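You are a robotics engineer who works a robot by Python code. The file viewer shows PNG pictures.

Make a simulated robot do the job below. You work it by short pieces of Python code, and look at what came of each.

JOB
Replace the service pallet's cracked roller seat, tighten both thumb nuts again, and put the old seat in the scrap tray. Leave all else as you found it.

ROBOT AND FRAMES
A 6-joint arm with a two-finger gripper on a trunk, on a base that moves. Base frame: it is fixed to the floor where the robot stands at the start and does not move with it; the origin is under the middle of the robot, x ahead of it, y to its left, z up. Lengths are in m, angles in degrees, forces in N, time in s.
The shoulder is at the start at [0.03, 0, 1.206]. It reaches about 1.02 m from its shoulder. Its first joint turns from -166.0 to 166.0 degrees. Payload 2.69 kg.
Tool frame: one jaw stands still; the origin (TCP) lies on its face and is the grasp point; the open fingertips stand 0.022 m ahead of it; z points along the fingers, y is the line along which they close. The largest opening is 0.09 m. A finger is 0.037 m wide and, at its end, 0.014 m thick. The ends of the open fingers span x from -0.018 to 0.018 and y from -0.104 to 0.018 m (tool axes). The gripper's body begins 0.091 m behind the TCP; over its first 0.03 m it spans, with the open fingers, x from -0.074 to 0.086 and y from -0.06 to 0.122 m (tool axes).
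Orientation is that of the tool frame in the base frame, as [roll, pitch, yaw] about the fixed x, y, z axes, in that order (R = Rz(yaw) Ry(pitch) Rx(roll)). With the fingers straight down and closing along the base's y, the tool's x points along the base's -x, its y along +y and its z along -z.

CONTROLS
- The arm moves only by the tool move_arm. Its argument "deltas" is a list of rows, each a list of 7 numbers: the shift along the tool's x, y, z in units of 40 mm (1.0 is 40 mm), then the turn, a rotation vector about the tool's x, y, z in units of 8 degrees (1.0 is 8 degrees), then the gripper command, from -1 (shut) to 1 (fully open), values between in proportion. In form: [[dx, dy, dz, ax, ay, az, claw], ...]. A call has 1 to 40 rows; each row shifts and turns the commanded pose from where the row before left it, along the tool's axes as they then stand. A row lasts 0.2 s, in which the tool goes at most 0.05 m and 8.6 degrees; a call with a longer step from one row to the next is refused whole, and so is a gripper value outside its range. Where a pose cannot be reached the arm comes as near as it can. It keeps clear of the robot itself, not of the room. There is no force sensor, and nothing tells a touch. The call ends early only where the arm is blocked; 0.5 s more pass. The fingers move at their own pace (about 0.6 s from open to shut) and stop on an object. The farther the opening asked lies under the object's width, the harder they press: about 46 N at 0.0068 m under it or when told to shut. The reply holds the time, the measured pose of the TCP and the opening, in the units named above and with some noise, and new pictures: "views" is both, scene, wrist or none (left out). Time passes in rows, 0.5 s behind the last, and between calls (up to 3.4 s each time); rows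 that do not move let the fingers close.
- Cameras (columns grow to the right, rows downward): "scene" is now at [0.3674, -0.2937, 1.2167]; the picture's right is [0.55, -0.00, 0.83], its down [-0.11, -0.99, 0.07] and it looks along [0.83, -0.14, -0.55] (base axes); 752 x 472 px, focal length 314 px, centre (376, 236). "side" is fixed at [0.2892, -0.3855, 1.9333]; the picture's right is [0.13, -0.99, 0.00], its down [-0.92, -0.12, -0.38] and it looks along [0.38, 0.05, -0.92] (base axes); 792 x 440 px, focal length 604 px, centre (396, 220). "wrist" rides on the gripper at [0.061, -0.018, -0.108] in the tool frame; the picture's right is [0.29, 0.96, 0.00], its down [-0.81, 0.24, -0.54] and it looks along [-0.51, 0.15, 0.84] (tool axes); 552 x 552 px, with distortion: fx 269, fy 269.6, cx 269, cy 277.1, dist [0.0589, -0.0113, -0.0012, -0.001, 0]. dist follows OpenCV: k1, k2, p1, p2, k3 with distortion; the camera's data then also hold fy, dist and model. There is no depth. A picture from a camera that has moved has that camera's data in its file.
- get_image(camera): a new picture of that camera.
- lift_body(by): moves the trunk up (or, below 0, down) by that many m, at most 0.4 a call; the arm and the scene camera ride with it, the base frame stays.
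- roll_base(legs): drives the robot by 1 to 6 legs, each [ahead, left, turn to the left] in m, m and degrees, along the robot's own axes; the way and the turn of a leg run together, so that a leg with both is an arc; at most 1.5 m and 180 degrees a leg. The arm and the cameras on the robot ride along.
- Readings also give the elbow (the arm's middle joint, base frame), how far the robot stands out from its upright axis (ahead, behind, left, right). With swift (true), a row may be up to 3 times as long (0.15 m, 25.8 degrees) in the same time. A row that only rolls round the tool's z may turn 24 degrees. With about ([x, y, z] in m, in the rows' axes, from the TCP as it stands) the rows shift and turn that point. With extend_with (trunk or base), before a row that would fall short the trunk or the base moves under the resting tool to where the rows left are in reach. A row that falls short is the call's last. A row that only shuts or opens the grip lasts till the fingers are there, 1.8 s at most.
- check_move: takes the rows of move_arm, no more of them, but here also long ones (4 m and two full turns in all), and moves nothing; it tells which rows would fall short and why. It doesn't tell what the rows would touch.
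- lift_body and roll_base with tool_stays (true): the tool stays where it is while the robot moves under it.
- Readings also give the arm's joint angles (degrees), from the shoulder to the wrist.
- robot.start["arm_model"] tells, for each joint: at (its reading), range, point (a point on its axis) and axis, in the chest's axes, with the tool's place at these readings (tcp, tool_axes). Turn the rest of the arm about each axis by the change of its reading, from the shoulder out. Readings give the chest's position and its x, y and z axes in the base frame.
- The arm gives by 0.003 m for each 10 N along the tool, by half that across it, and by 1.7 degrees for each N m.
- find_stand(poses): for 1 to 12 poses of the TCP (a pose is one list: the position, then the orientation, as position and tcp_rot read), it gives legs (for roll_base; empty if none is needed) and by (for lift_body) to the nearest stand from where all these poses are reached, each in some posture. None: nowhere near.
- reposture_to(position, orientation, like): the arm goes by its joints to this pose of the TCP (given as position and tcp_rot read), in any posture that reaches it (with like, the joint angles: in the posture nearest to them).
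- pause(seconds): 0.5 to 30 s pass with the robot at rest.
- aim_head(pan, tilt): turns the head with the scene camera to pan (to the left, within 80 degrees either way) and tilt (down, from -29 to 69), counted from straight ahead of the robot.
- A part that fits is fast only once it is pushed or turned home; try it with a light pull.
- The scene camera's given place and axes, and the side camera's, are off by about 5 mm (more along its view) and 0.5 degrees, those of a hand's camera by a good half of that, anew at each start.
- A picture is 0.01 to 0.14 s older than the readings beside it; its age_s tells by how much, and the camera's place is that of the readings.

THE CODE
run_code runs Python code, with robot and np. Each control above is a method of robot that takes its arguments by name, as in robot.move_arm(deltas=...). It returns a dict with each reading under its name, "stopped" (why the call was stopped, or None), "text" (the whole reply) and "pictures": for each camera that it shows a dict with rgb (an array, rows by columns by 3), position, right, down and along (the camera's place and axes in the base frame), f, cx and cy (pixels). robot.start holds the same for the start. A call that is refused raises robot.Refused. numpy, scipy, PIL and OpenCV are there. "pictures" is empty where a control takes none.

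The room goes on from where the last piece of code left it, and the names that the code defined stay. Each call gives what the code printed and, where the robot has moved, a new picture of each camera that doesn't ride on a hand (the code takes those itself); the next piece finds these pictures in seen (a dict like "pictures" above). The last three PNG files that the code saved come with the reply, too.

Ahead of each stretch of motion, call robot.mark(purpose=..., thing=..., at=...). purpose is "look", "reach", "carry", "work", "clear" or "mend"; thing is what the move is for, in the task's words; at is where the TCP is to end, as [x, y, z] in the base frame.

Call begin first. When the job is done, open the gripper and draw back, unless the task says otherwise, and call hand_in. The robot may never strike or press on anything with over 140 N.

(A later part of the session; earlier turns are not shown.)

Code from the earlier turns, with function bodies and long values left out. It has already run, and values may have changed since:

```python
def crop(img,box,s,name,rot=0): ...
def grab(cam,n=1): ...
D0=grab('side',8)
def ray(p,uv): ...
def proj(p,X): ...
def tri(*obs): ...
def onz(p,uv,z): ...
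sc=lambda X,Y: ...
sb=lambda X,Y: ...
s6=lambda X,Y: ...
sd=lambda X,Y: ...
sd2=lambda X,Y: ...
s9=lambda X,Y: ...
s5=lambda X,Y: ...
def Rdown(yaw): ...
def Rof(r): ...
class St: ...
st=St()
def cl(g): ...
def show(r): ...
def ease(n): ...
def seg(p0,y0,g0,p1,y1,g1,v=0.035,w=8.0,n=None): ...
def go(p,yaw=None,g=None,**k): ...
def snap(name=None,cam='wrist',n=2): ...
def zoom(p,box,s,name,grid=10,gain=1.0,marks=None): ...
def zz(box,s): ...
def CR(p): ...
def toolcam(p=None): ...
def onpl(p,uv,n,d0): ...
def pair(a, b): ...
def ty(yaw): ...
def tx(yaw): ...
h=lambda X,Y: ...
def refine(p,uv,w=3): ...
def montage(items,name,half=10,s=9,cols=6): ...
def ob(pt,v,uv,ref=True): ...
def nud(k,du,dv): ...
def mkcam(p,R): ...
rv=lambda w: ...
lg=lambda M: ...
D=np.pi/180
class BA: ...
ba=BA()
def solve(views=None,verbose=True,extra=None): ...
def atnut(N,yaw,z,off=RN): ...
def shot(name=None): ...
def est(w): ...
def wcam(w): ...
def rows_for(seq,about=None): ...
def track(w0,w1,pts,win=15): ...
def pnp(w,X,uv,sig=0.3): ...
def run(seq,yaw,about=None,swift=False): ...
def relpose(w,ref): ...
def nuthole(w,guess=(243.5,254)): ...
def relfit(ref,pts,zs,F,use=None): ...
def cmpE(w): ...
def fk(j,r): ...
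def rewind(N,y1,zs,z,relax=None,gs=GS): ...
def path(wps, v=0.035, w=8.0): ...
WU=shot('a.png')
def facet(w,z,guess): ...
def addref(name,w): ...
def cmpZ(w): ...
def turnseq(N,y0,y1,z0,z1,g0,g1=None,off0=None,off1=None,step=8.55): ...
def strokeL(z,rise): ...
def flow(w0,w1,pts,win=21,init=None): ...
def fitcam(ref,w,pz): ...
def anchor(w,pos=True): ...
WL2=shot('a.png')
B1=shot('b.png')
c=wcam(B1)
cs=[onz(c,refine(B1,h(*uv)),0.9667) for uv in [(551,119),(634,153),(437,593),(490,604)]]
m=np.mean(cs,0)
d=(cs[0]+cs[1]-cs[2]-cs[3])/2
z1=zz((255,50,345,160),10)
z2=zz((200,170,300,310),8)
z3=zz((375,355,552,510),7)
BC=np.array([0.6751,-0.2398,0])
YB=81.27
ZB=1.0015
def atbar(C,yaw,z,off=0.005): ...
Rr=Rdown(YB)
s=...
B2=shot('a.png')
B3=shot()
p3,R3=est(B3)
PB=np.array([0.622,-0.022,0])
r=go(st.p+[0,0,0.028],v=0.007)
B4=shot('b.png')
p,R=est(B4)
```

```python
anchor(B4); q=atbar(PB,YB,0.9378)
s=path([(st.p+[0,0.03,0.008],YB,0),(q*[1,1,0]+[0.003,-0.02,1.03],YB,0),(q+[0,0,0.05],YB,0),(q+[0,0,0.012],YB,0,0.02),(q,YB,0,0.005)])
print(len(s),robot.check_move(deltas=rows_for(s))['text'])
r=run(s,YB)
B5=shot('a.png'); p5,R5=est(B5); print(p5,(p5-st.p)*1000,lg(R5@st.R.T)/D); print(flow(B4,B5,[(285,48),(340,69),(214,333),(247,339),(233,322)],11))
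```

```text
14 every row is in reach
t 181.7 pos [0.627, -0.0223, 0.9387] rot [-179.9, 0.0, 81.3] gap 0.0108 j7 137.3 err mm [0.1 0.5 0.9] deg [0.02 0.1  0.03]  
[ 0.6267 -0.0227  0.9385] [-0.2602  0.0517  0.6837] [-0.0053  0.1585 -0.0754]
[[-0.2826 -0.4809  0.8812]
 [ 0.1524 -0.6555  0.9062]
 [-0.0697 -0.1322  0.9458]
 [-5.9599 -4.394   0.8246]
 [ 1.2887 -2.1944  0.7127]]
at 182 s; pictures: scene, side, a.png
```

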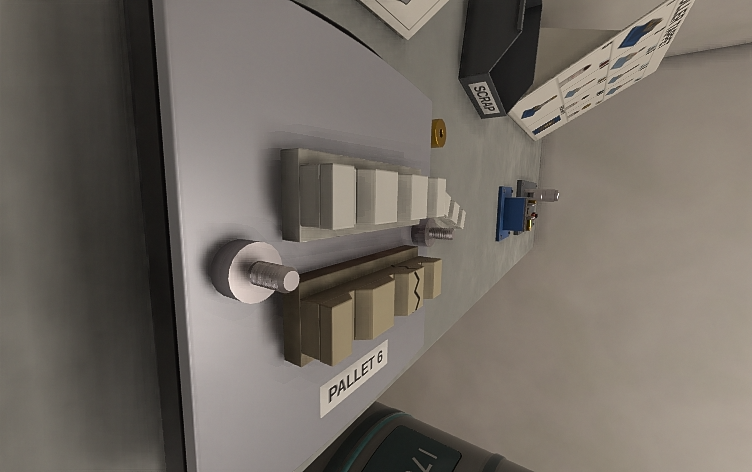

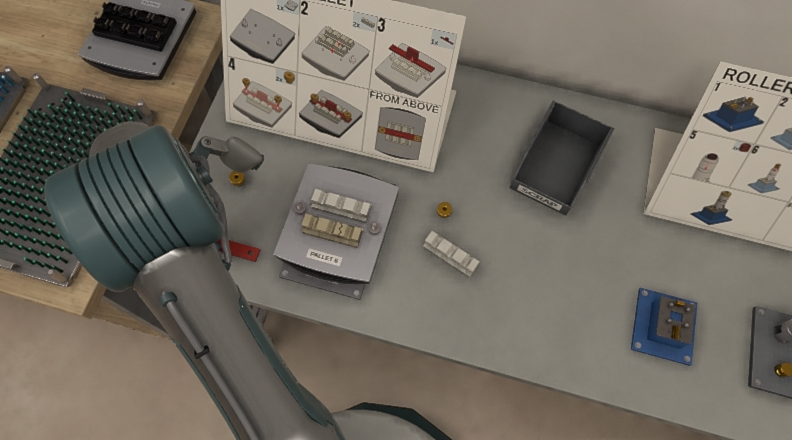

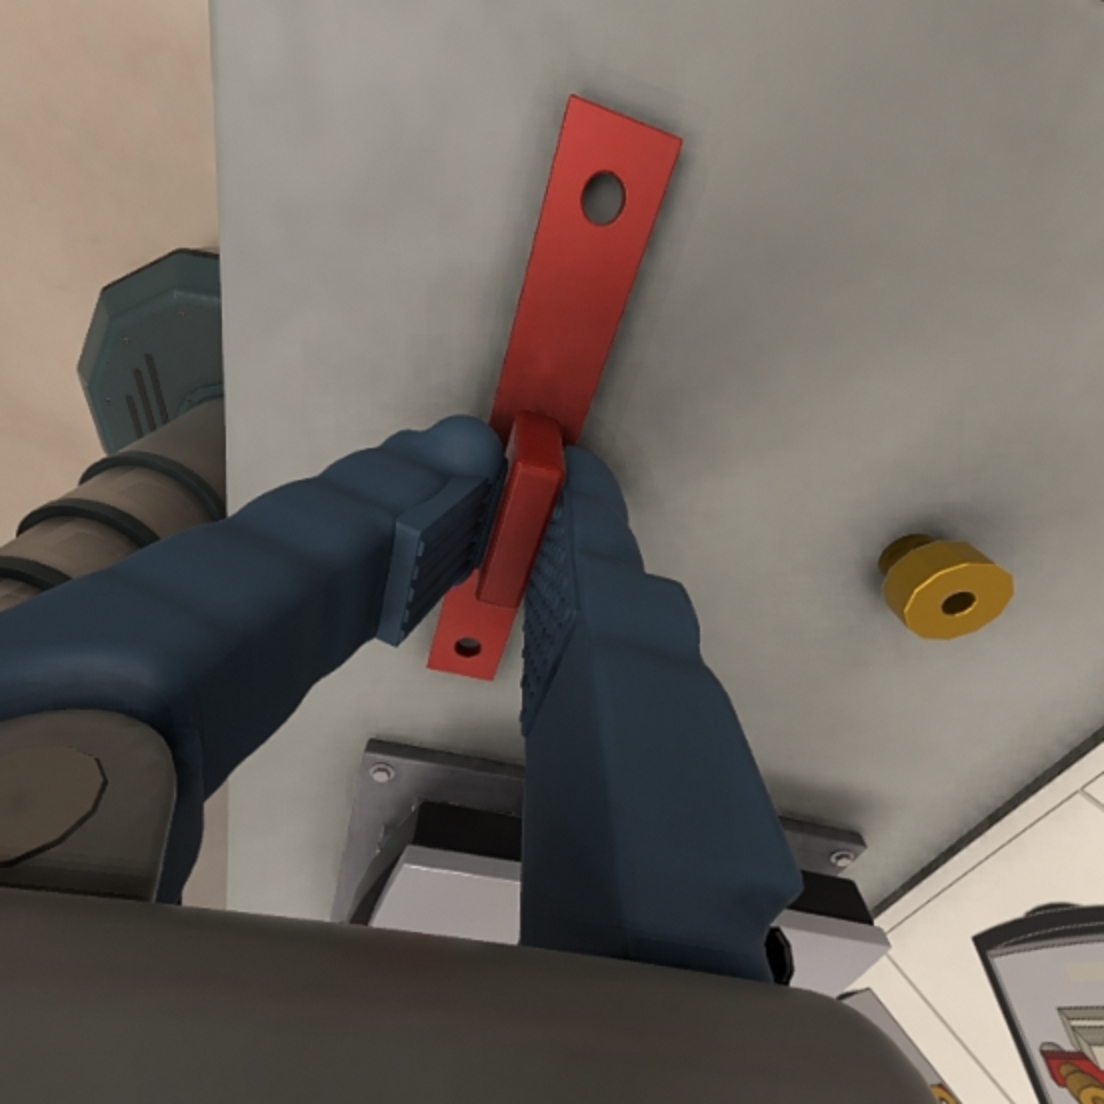

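```python
robot.mark(purpose='clear',thing='clamp bar',at=(st.p+[0,0,0.04]).tolist())
p0=st.p.copy(); Rr=st.R; o=0.004*ty(YB)
s=[(p0,Rr,0.022),(p0+o*0.8,Rr,0.022),(p0+o+[0,0,0.012],Rr,0.022),(p0+o+[0,0,0.032],Rr,0.024)]
r=run(s,YB); B6=shot()
PC=np.array([0.6755,-0.2397,0]); YP=81.1
q=PC+(-0.0128+0.0035)*ty(YP)+[0,0,1.018]
robot.mark(purpose='reach',thing='cracked roller seat',at=[q[0],q[1],0.985])
s=path([(st.p*[1,1,0]+[0.003,-0.02,1.02],YB,0.028),(q+[0,0.03,0.012],YP,0.031),(q,YP,0.031,0.02)])
r=run(s,YP)
O1=shot('a.png'); p,R=est(O1); print(p,(p-st.p)*1000,lg(R@st.R.T)/D); zoom(O1,(180,90,360,330),4.5,'b.png',gain=1.1)
```

```text
t 184.2 pos [0.6288, -0.0216, 0.9732] rot [180.0, 0.2, 81.1] gap 0.0288 j7 137.6 err mm [-2.1  1.8  3.4] deg [-0.2   0.03 -0.17]  
t 186.5 pos [0.6658, -0.2391, 1.02] rot [-179.7, -0.3, 81.1] gap 0.0298 j7 111.9 err mm [-0.5 -0.8  2. ] deg [0.34 0.25 0.  ]  
[ 0.6657 -0.2394  1.0197] [-0.5628 -1.1489  1.6636] [0.3657 0.2235 0.0675]
at 187 s; pictures: scene, side, a.png, b.png
```

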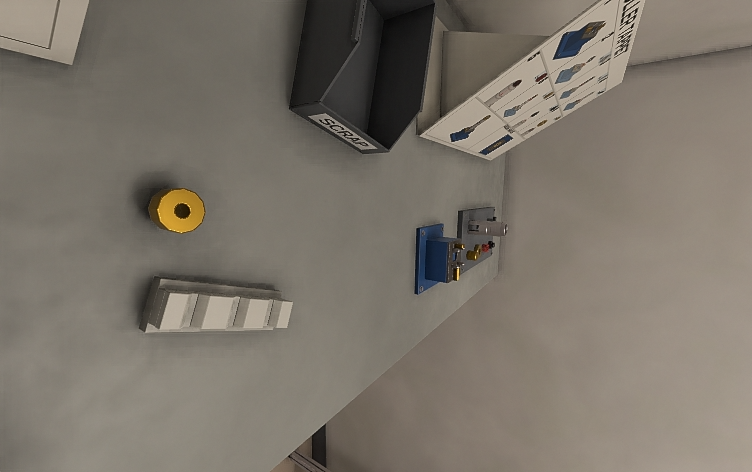

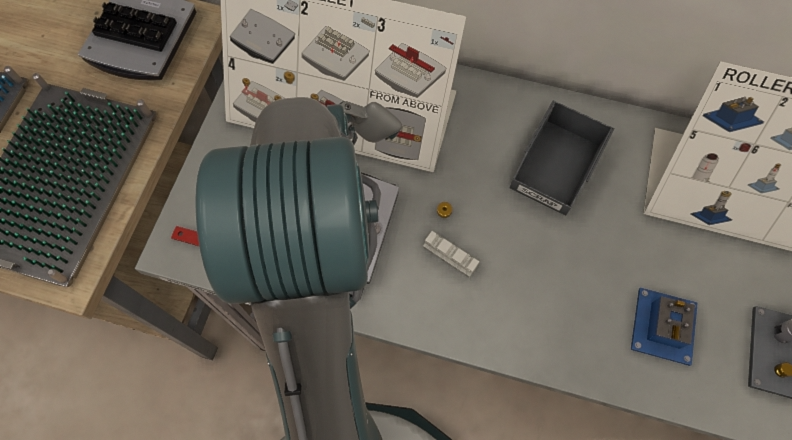

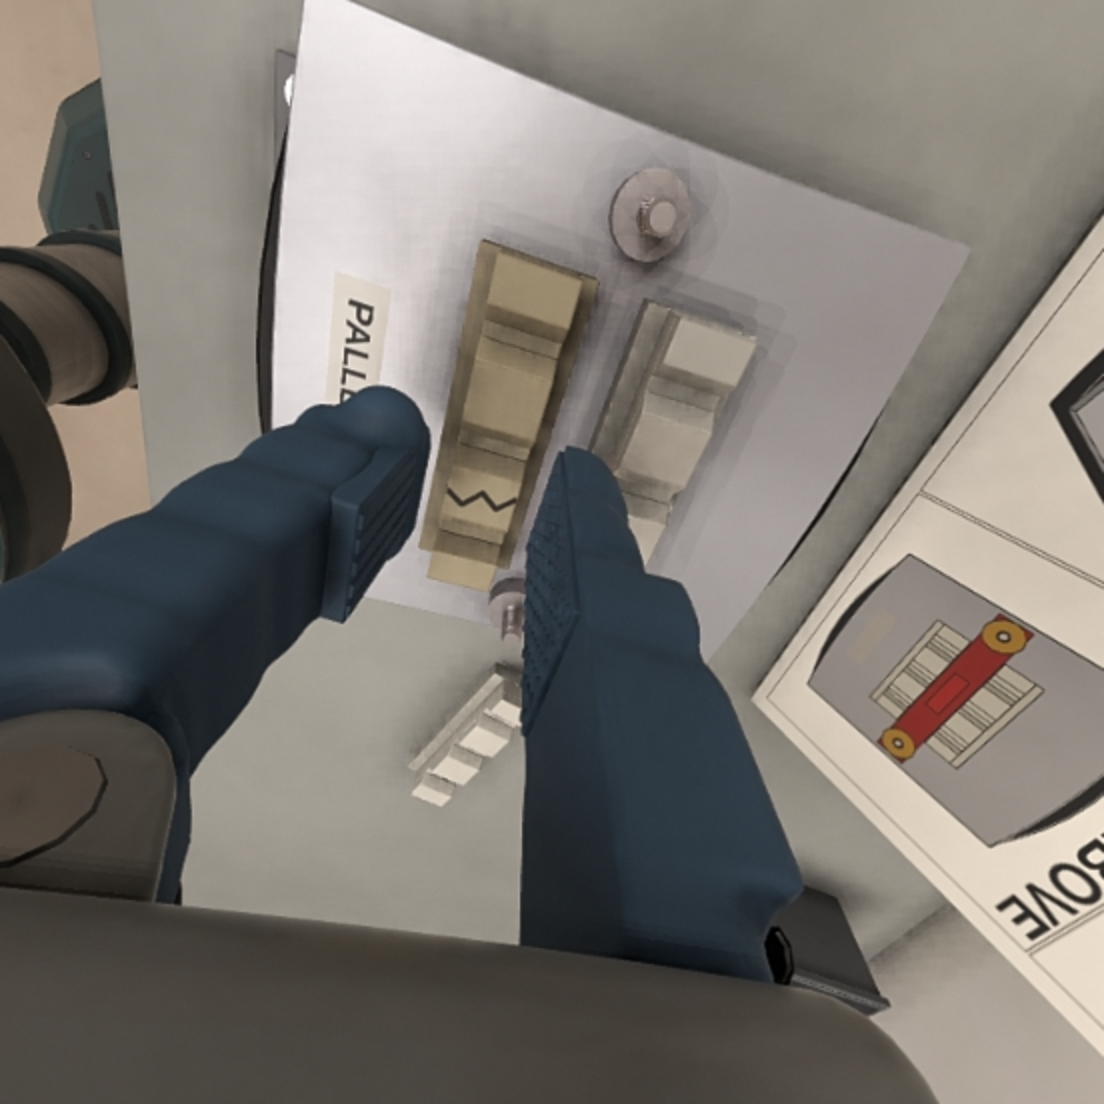

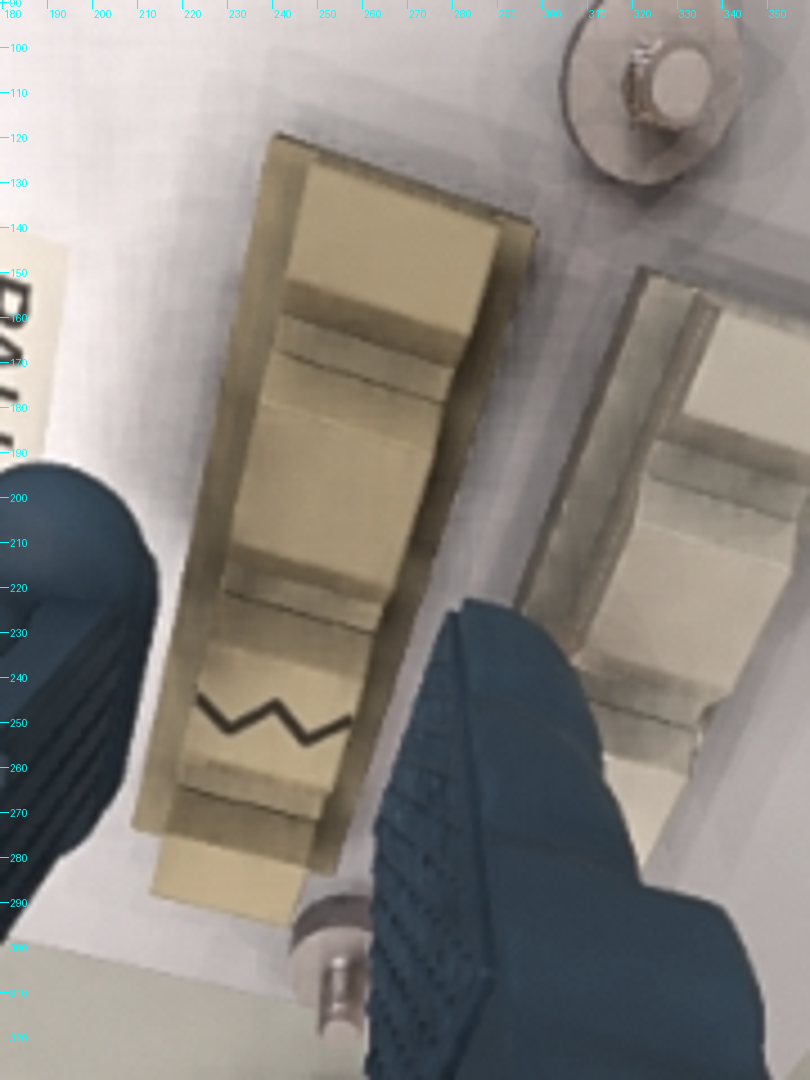

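```python
zo=zz((180,90,360,330),4.5)
def seatpose(w,uvs,z,cam=None,ref=True):
    c=cam or wcam(w); u=[refine(w,a,2) if ref else a for a in uvs]; cs=np.array([onz(c,a,z) for a in u])
    m=cs.mean(0); d=(cs[0]+cs[1]-cs[2]-cs[3])/2; yaw=np.degrees(np.arctan2(d[1],d[0]))
    print('centre',m,'len',np.linalg.norm(d).round(4),'yaw',yaw.round(2),'w',np.linalg.norm(cs[0]-cs[1]).round(4),np.linalg.norm(cs[2]-cs[3]).round(4),np.array(u).round(1).tolist())
    return m,yaw
OS,YS=seatpose(O1,[zo(308,165),zo(499,231),zo(151,892),zo(291,923)],0.9768)
print('studs',onz(wcam(O1),zo(680,85),0.9768),onz(wcam(O1),zo(340,1035),0.9768))
anchor(O1); ZS=0.9845
def atseat(C,yaw,z,off=0.011): return np.array([C[0],C[1],z])+off*ty(yaw)
Rr=Rdown(YS)
s=[(atseat(OS,YS,z_,o),Rr,g) for z_,o,g in [(1.014,0.014,0.030),(1.004,0.014,0.030),(0.995,0.0138,0.030),(0.988,0.0133,0.030),(ZS,0.012,0.026),(ZS,0.011,0.026),(ZS,0.011,0.026)]]
r=run(s,YS)
O2=shot('a.png'); p,R=est(O2); print(p,(p-st.p)*1000,lg(R@st.R.T)/D); zoom(O2,(180,90,360,360),4,'b.png',gain=1.1)
```

```text
centre [ 0.6514 -0.2353  0.9768] len 0.0995 yaw 81.32 w 0.0203 0.022 [[249.9, 125.8], [289.5, 139.6], [212.5, 288.1], [244.2, 294.6]]
studs [ 0.6858 -0.1726  0.9768] [ 0.6648 -0.3071  0.9768]
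t 188.0 pos [0.6633, -0.2368, 0.9846] rot [179.6, -0.2, 81.1] gap 0.0257 j7 113.2 err mm [1.  0.1 0.1] deg [ 0.14 -0.43 -0.22]  
[ 0.6631 -0.2364  0.9849] [0.812  0.5749 0.4156] [ 0.0533 -0.3454 -0.1293]
at 188 s; pictures: scene, side, a.png, b.png
```

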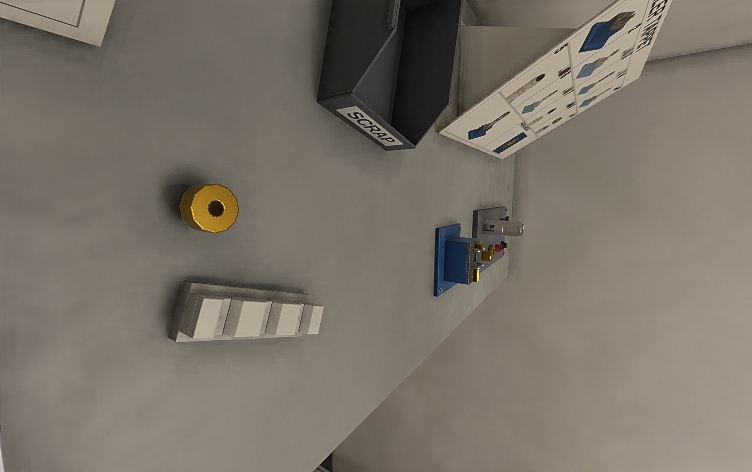

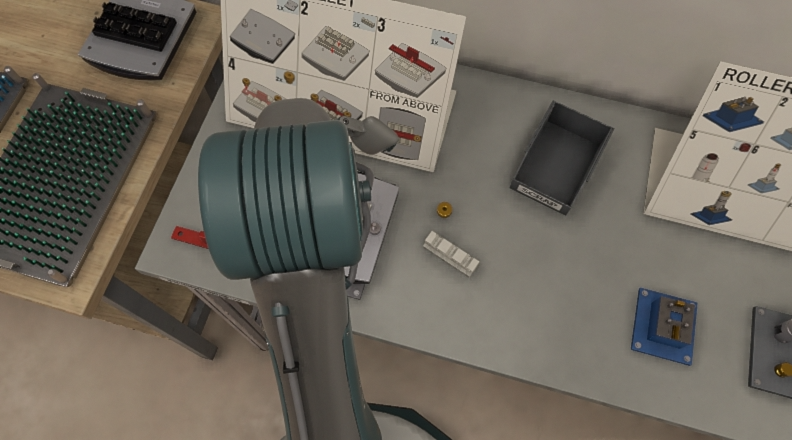

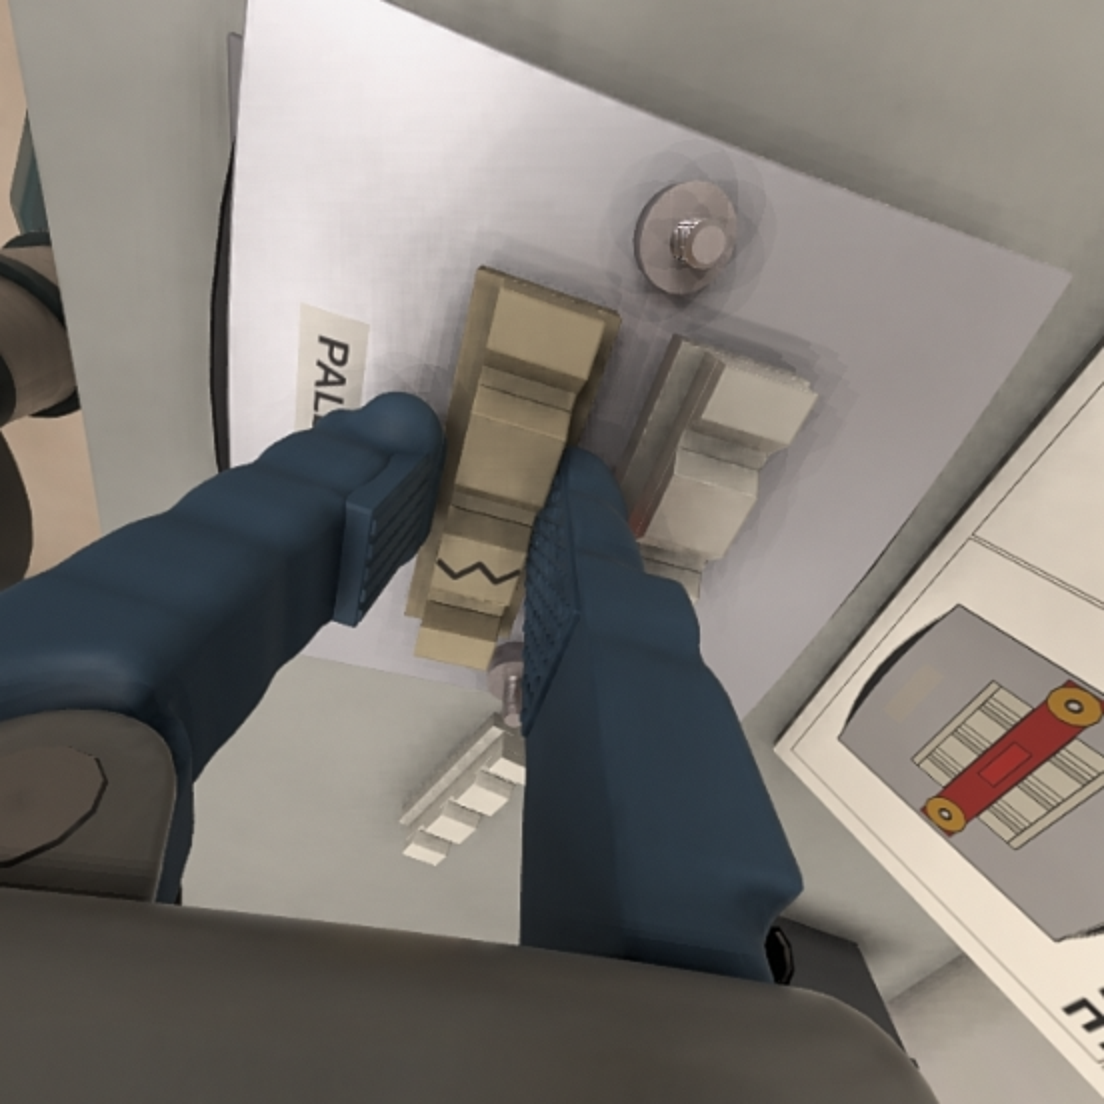

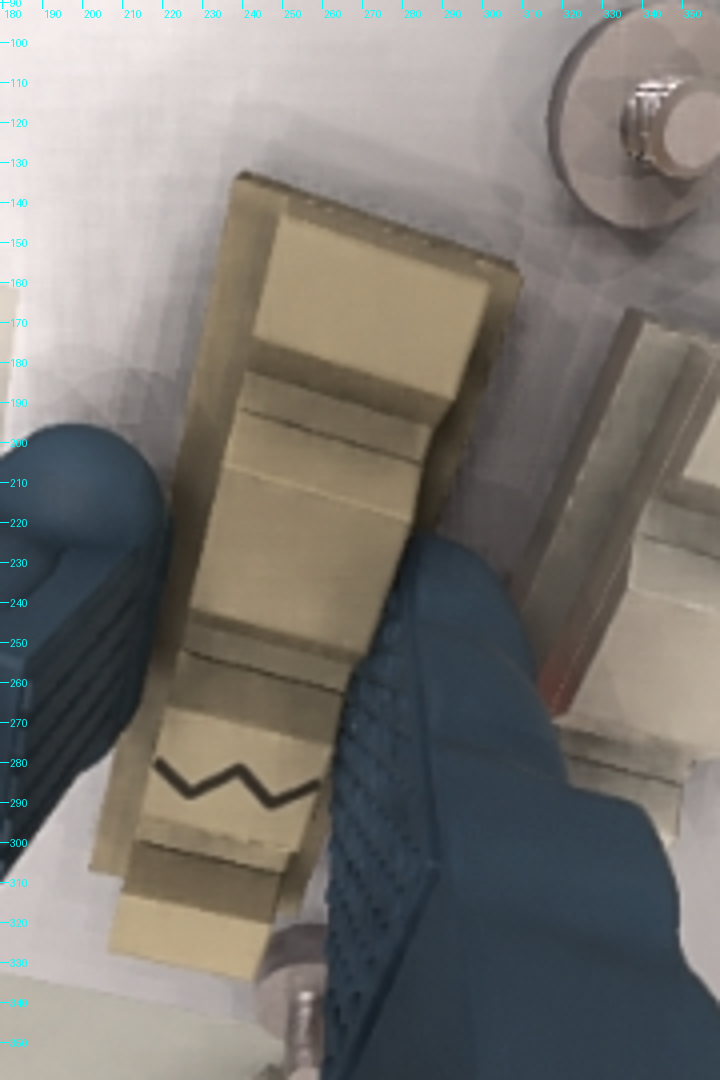

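```python
r=run([(st.p,st.R,0.0)],YS)
O3=shot(); p,R=est(O3); print(p,(p-st.p)*1000,lg(R@st.R.T)/D); zoom(O3,(180,90,360,360),4,'a.png',gain=1.1)
assert 0.019<r['finger_gap']<0.024
robot.mark(purpose='carry',thing='cracked roller seat',at=[0.85,-0.62,0.94])
r=go(st.p+[0,0,0.008],v=0.003)
O4=shot(); p,R=est(O4); print(p,(p-st.p)*1000,lg(R@st.R.T)/D); zoom(O4,(180,90,360,360),4,'b.png',gain=1.1)
```

```text
t 188.6 pos [0.6631, -0.2368, 0.9847] rot [-180.0, 0.0, 81.3] gap 0.0211 j7 113.0 err mm [0.8 0.1 0.2] deg [ 0.    0.   -0.02]  
[ 0.6628 -0.2365  0.9849] [0.5022 0.4543 0.394 ] [ 0.0196  0.0249 -0.0046]
t 189.6 pos [0.6622, -0.235, 0.9909] rot [-179.7, 0.0, 81.4] gap 0.0211 j7 113.1 err mm [-0.1  1.9 -1.6] deg [0.05 0.3  0.08]  
[ 0.6625 -0.2362  0.9905] [ 0.2114  0.7742 -1.9661] [0.0004 0.1743 0.015 ]
at 190 s; pictures: scene, side, a.png, b.png
```

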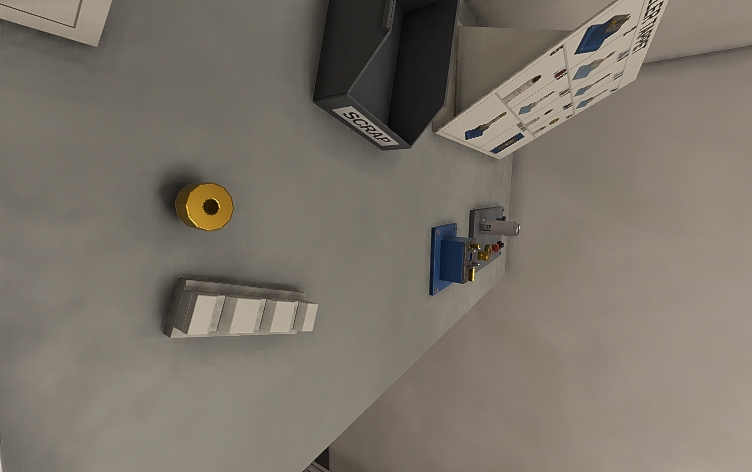

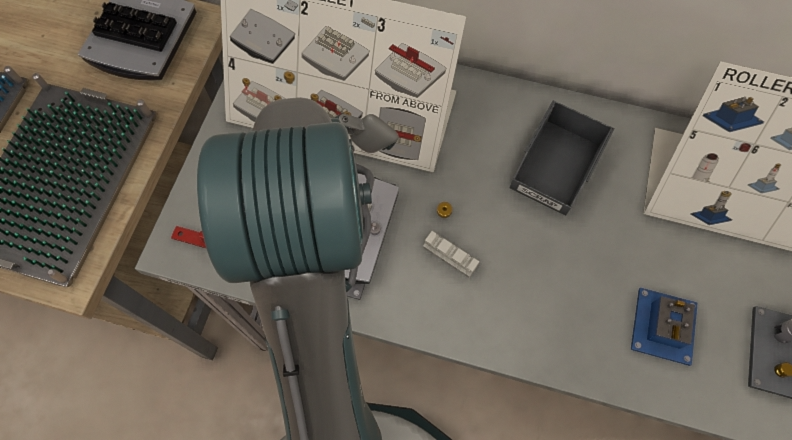

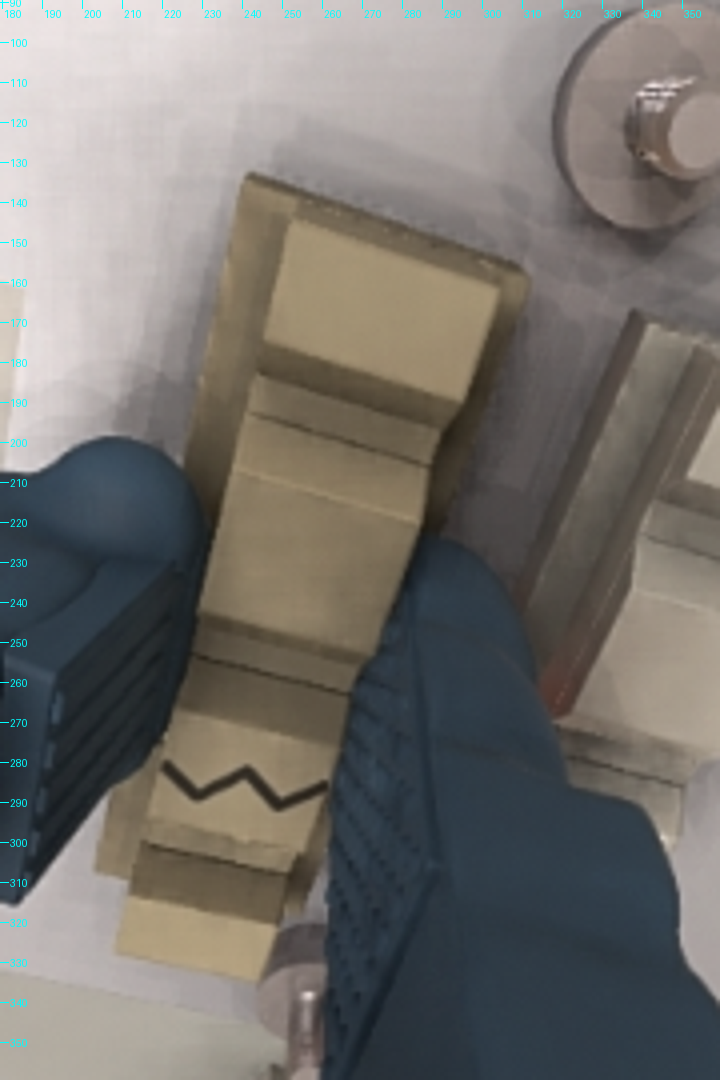

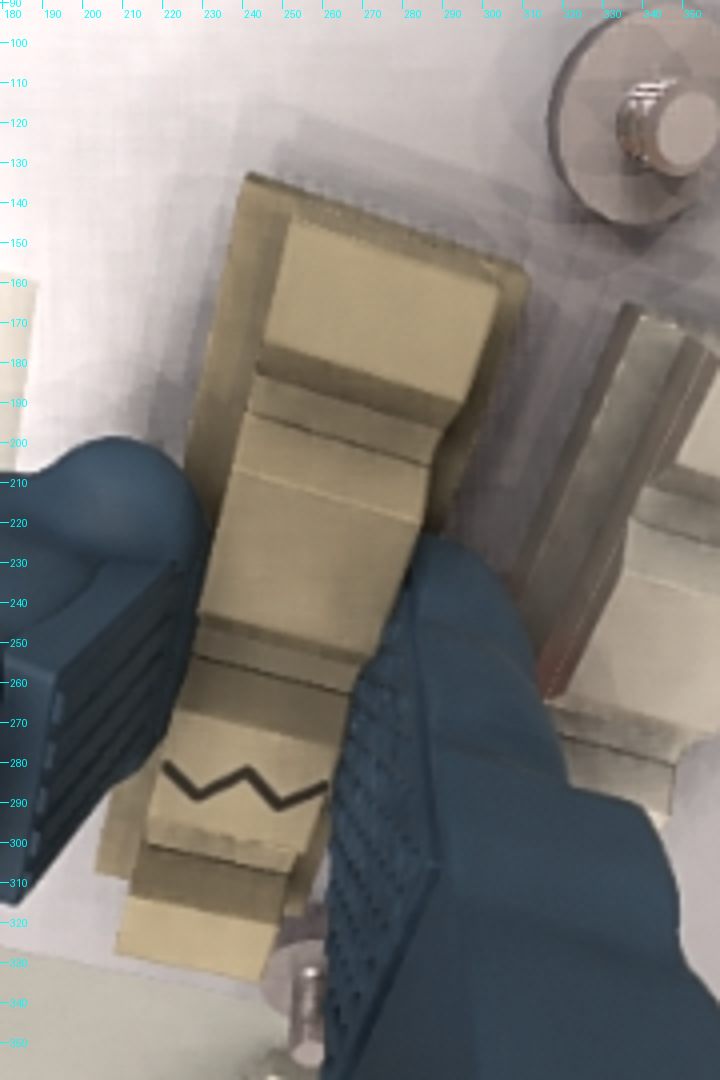

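```python
print('moving back',[onpl(ba.tool,h(*uv),(1,0,0),0.0185)[1:] for uv in [(300,410),(245,445),(165,485),(95,520),(0,575)]])
print('fixed back',[onpl(ba.tool,h(*uv),(1,0,0),0.0185)[1:] for uv in [(628,520),(645,572),(690,590),(700,655),(735,715),(802,885)]])
print('wall',[onz(D0,uv,0.905) for uv in [(520,76),(600,98),(690,118)]],'card2',onz(D0,(645,213),0.905),onz(D0,(655,128),0.905),onz(D0,(723,63),1.17))
TR=np.array([0.857,-0.628,0]); YT=157.4; ax=-tx(YT)
q=TR-0.015*ax+0.015*ty(YT)+[0,0,1.015]; print(q)
s=path([(st.p+[0,0,0.02],YS,0,0.012),(st.p+[0.005,-0.02,0.05],YS,0,0.02),(q*[1,1,0]+[-0.02,0.03,1.035],YT-8,0),(q,YT,0,0.02)],v=0.04)
print(len(s),robot.check_move(deltas=rows_for(s))['text'])
```

```text
moving back [array([-0.0535, -0.0048]), array([-0.055 , -0.0243]), array([-0.0577, -0.0411]), array([-0.0594, -0.0517]), array([-0.0603, -0.0632])]
fixed back [array([ 0.0131, -0.0135]), array([ 0.0135, -0.0318]), array([ 0.0213, -0.034 ]), array([ 0.0185, -0.0508]), array([ 0.0204, -0.0611]), array([ 0.0202, -0.0812])]
wall [array([ 1.0584, -0.5412,  0.905 ]), array([ 1.026 , -0.7032,  0.905 ]), array([ 1.0017, -0.8799,  0.905 ])] card2 [ 0.7835 -0.7859  0.905 ] [ 0.9697 -0.8104  0.905 ] [ 0.924 -0.808  1.17 ]
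[ 0.8489 -0.6084  1.015 ]
17 every row is in reach
at 190 s; pictures: scene, side
```

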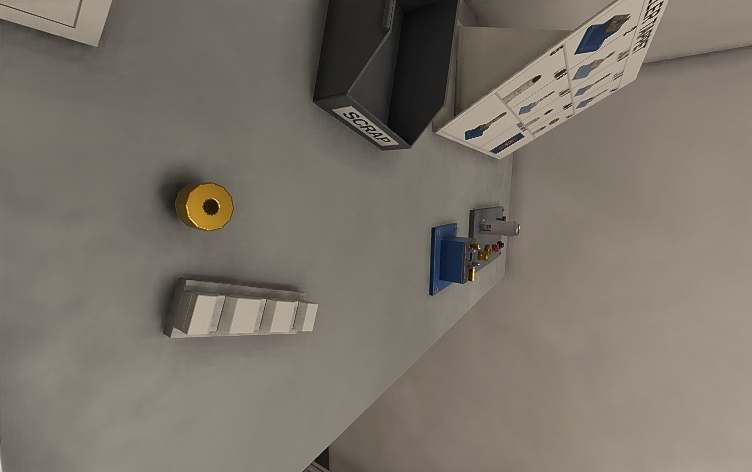

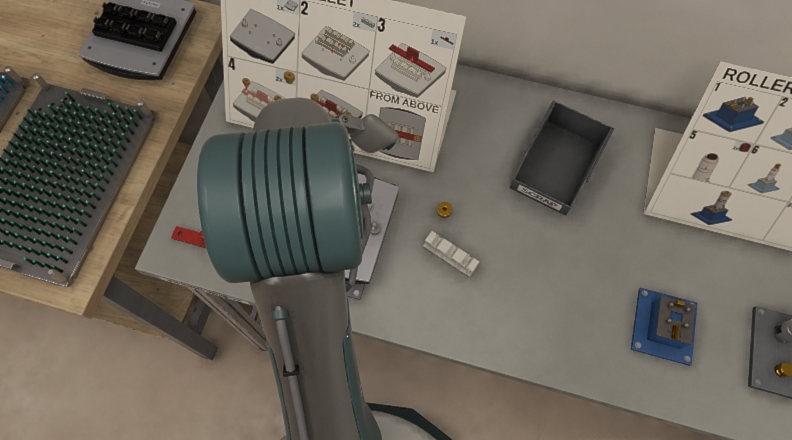

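```python
s=path([(st.p+[0,0,0.018],YS,0,0.012),(st.p+[0.003,-0.015,0.045],YS+2,0,0.02),([0.678,-0.315,1.035],93,0)],v=0.04)
r=run(s,93); O5=shot('a.png')
s=path([([0.715,-0.48,1.035],120,0),(q*[1,1,0]+[-0.03,0.012,1.03],YT-6,0),(q,YT,0,0.02)],v=0.04)
print(len(s),robot.check_move(deltas=rows_for(s))['text'])
r=run(s,YT); O6=shot('b.png'); p,R=est(O6); print(p,(p-st.p)*1000,lg(R@st.R.T)/D)
```

```text
t 191.5 pos [0.6777, -0.3141, 1.0327] rot [179.9, 0.3, 92.9] gap 0.0211 j7 92.0 err mm [-0.3  0.9 -2.3] deg [-0.29 -0.12 -0.1 ]  
12 every row is in reach
t 195.1 pos [0.8486, -0.6082, 1.0131] rot [-179.9, 0.2, 157.2] gap 0.0211 j7 0.7 err mm [-0.3  0.2 -1.9] deg [-0.17 -0.15 -0.2 ]  
[ 0.8484 -0.6085  1.0132] [-0.4807 -0.0824 -1.7827] [-0.1734 -0.185  -0.3207]
at 195 s; pictures: scene, side, a.png, b.png
```

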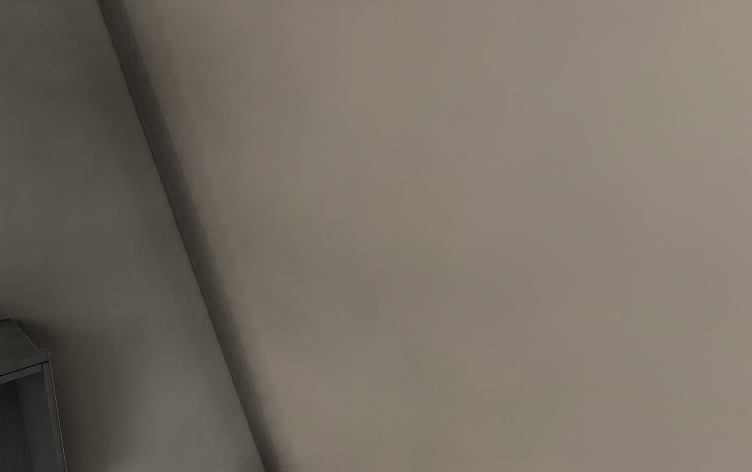

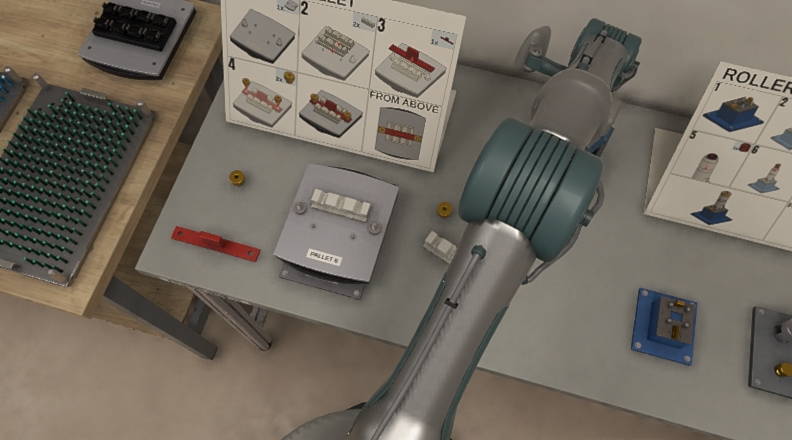

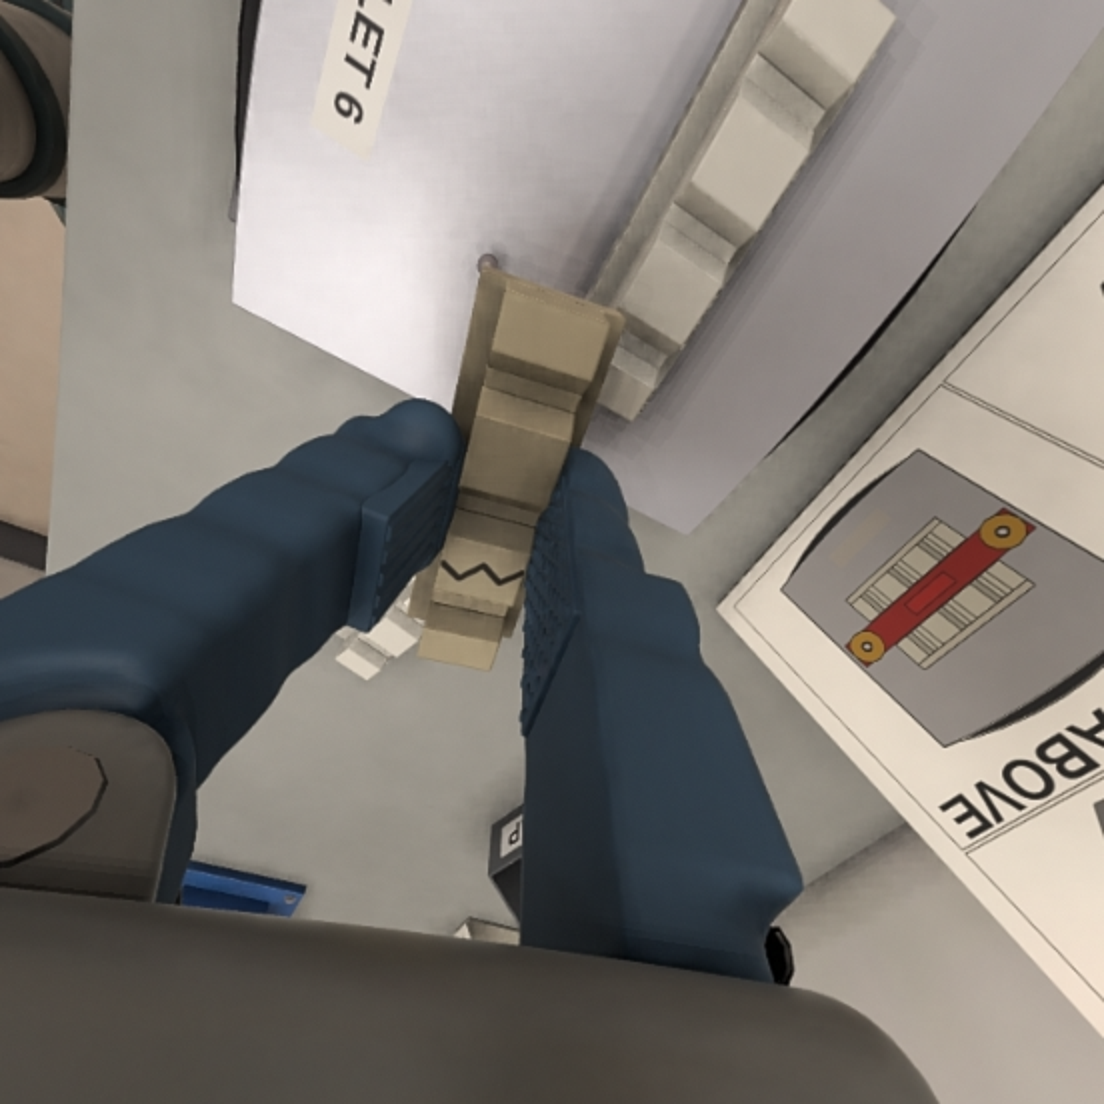

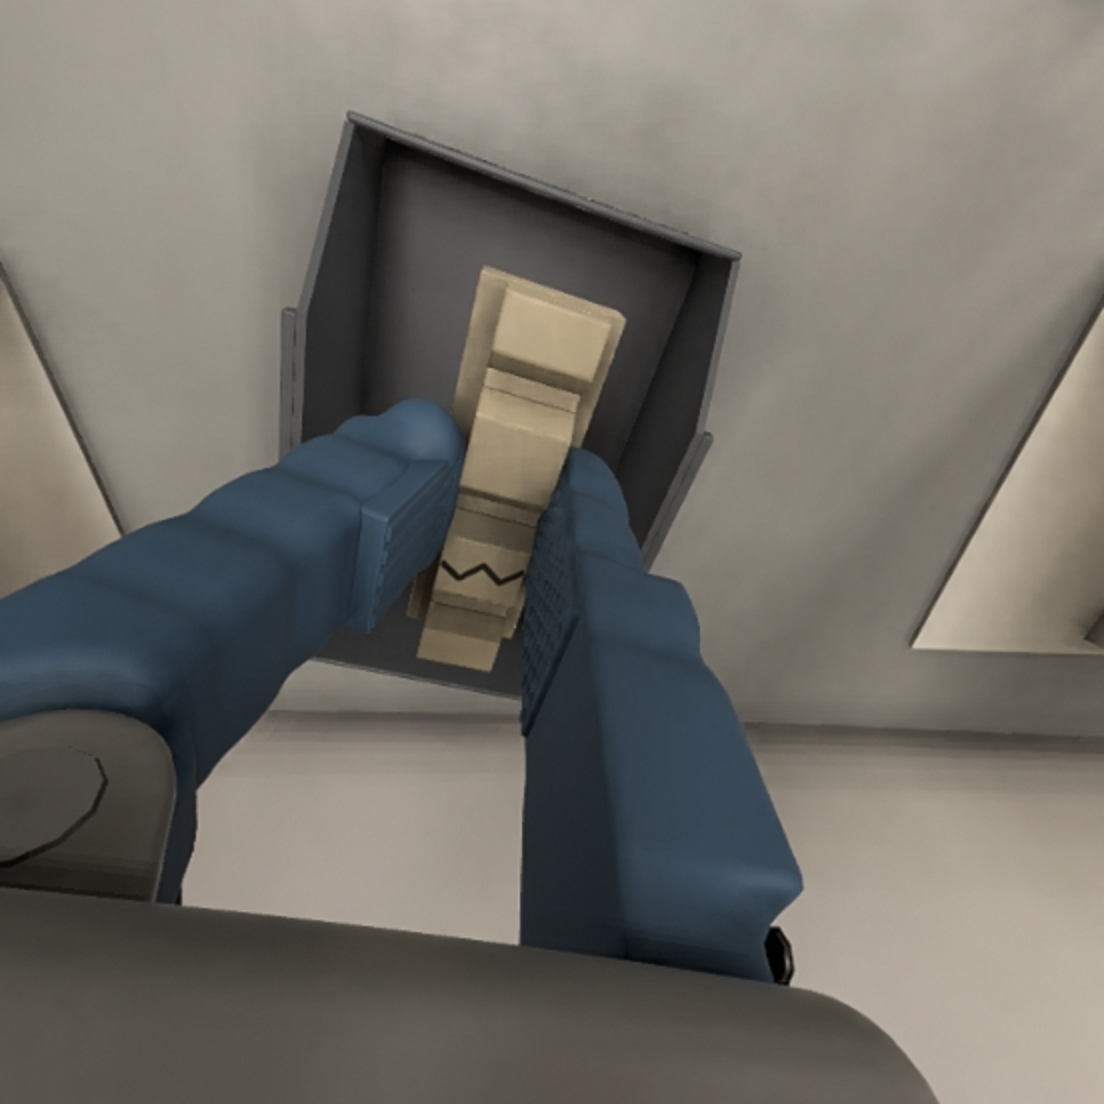

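```python
c=wcam(O6); p,R=est(O6)
for nm,uv,z_ in [('front L',(349,113),0.936),('front R',(741,255),0.936),('knee L',(300,312),0.964),('knee R',(700,430),0.964),('back',(400,675),0.964),('floorL',(387,143),0.902),('floorR',(700,254),0.902)]:
    print(nm,R.T@(onz(c,h(*uv),z_)-p))
print(tri((c,h(349,113)),(D0,sd2(570,855))),tri((c,h(741,255)),(D0,sd2(165,655))))
zoom(O5,(225,110,265,150),20,'a.png',gain=1.1)
print('pin',[onz(wcam(O5),h(487,263),z_) for z_ in (0.951,0.957)])
D3=grab('side',4); zoom(D3,(285,180,395,250),10,'b.png')
```

```text
front L [ 0.0668 -0.0716  0.0771]
front R [0.0682 0.0424 0.0769]
knee L [ 0.0219 -0.0725  0.0492]
knee R [0.0237 0.0436 0.0491]
back [-0.104  -0.027   0.0497]
floorL [ 0.0639 -0.0692  0.1111]
floorR [0.0654 0.0398 0.1109]
(array([ 0.7602, -0.6439,  0.9429]), array([0.0028, 0.0028])) (array([ 0.8057, -0.5391,  0.9324]), array([0.0039, 0.0039]))
pin [array([ 0.646 , -0.2719,  0.951 ]), array([ 0.6463, -0.2712,  0.957 ])]
at 195 s; pictures: a.png, b.png
```

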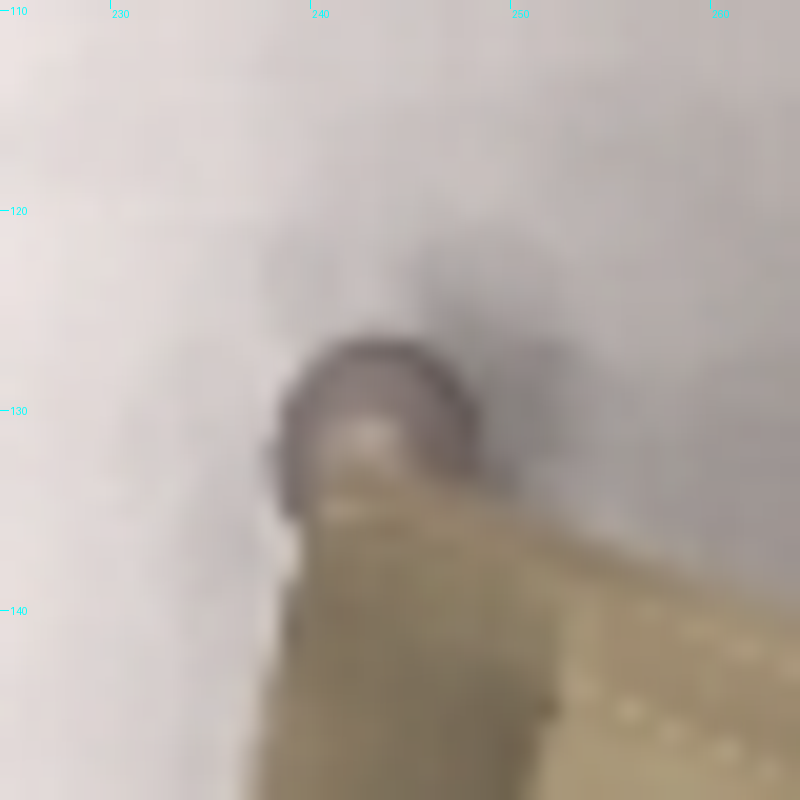

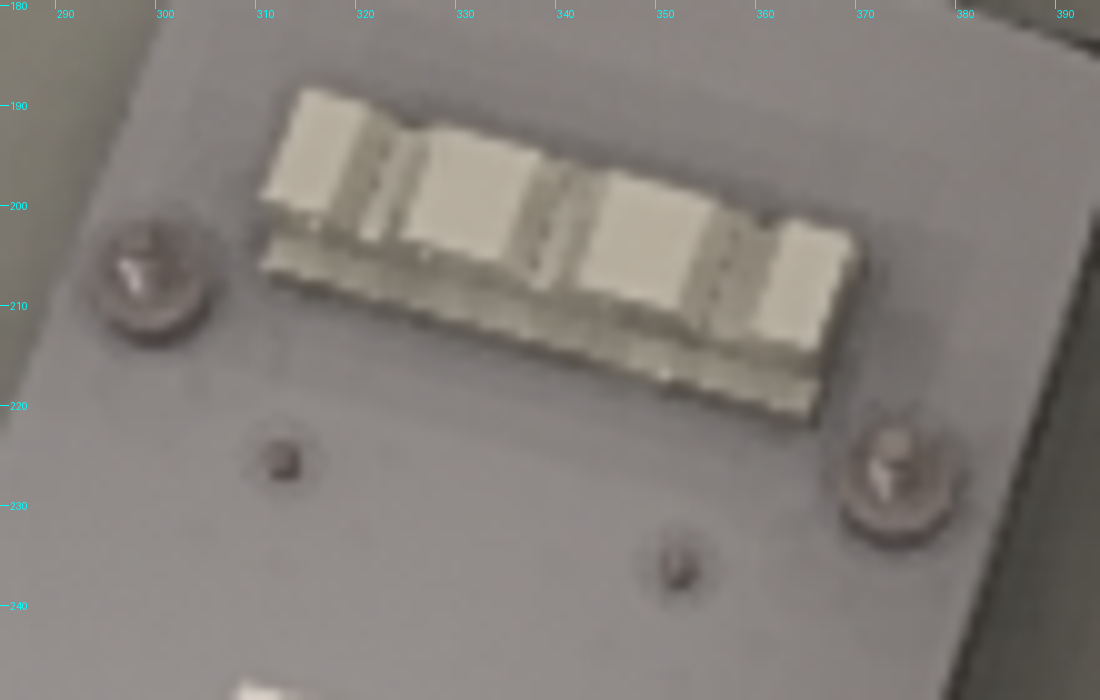

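```python
anchor(O6); YT=st.yaw
q=st.p-0.008*tx(YT); q[2]=0.9348
robot.mark(purpose='carry',thing='cracked roller seat',at=q.tolist())
r=run(path([(q+[0,0,0.05],YT,0,0.02),(q+[0,0,0.012],YT,0,0.02),(q,YT,0,0.005)]),YT)
O7=shot('a.png'); p,R=est(O7); print(p,(p-st.p)*1000,lg(R@st.R.T)/D)
```

```text
t 197.0 pos [0.8557, -0.6107, 0.9362] rot [-179.9, 0.1, 157.2] gap 0.0211 j7 0.7 err mm [-0.1  0.9  1.4] deg [-0.13 -0.05  0.12]  
[ 0.8564 -0.6111  0.9357] [0.5913 0.4847 0.9138] [-0.0963 -0.084   0.0245]
at 197 s; pictures: scene, side, a.png
```

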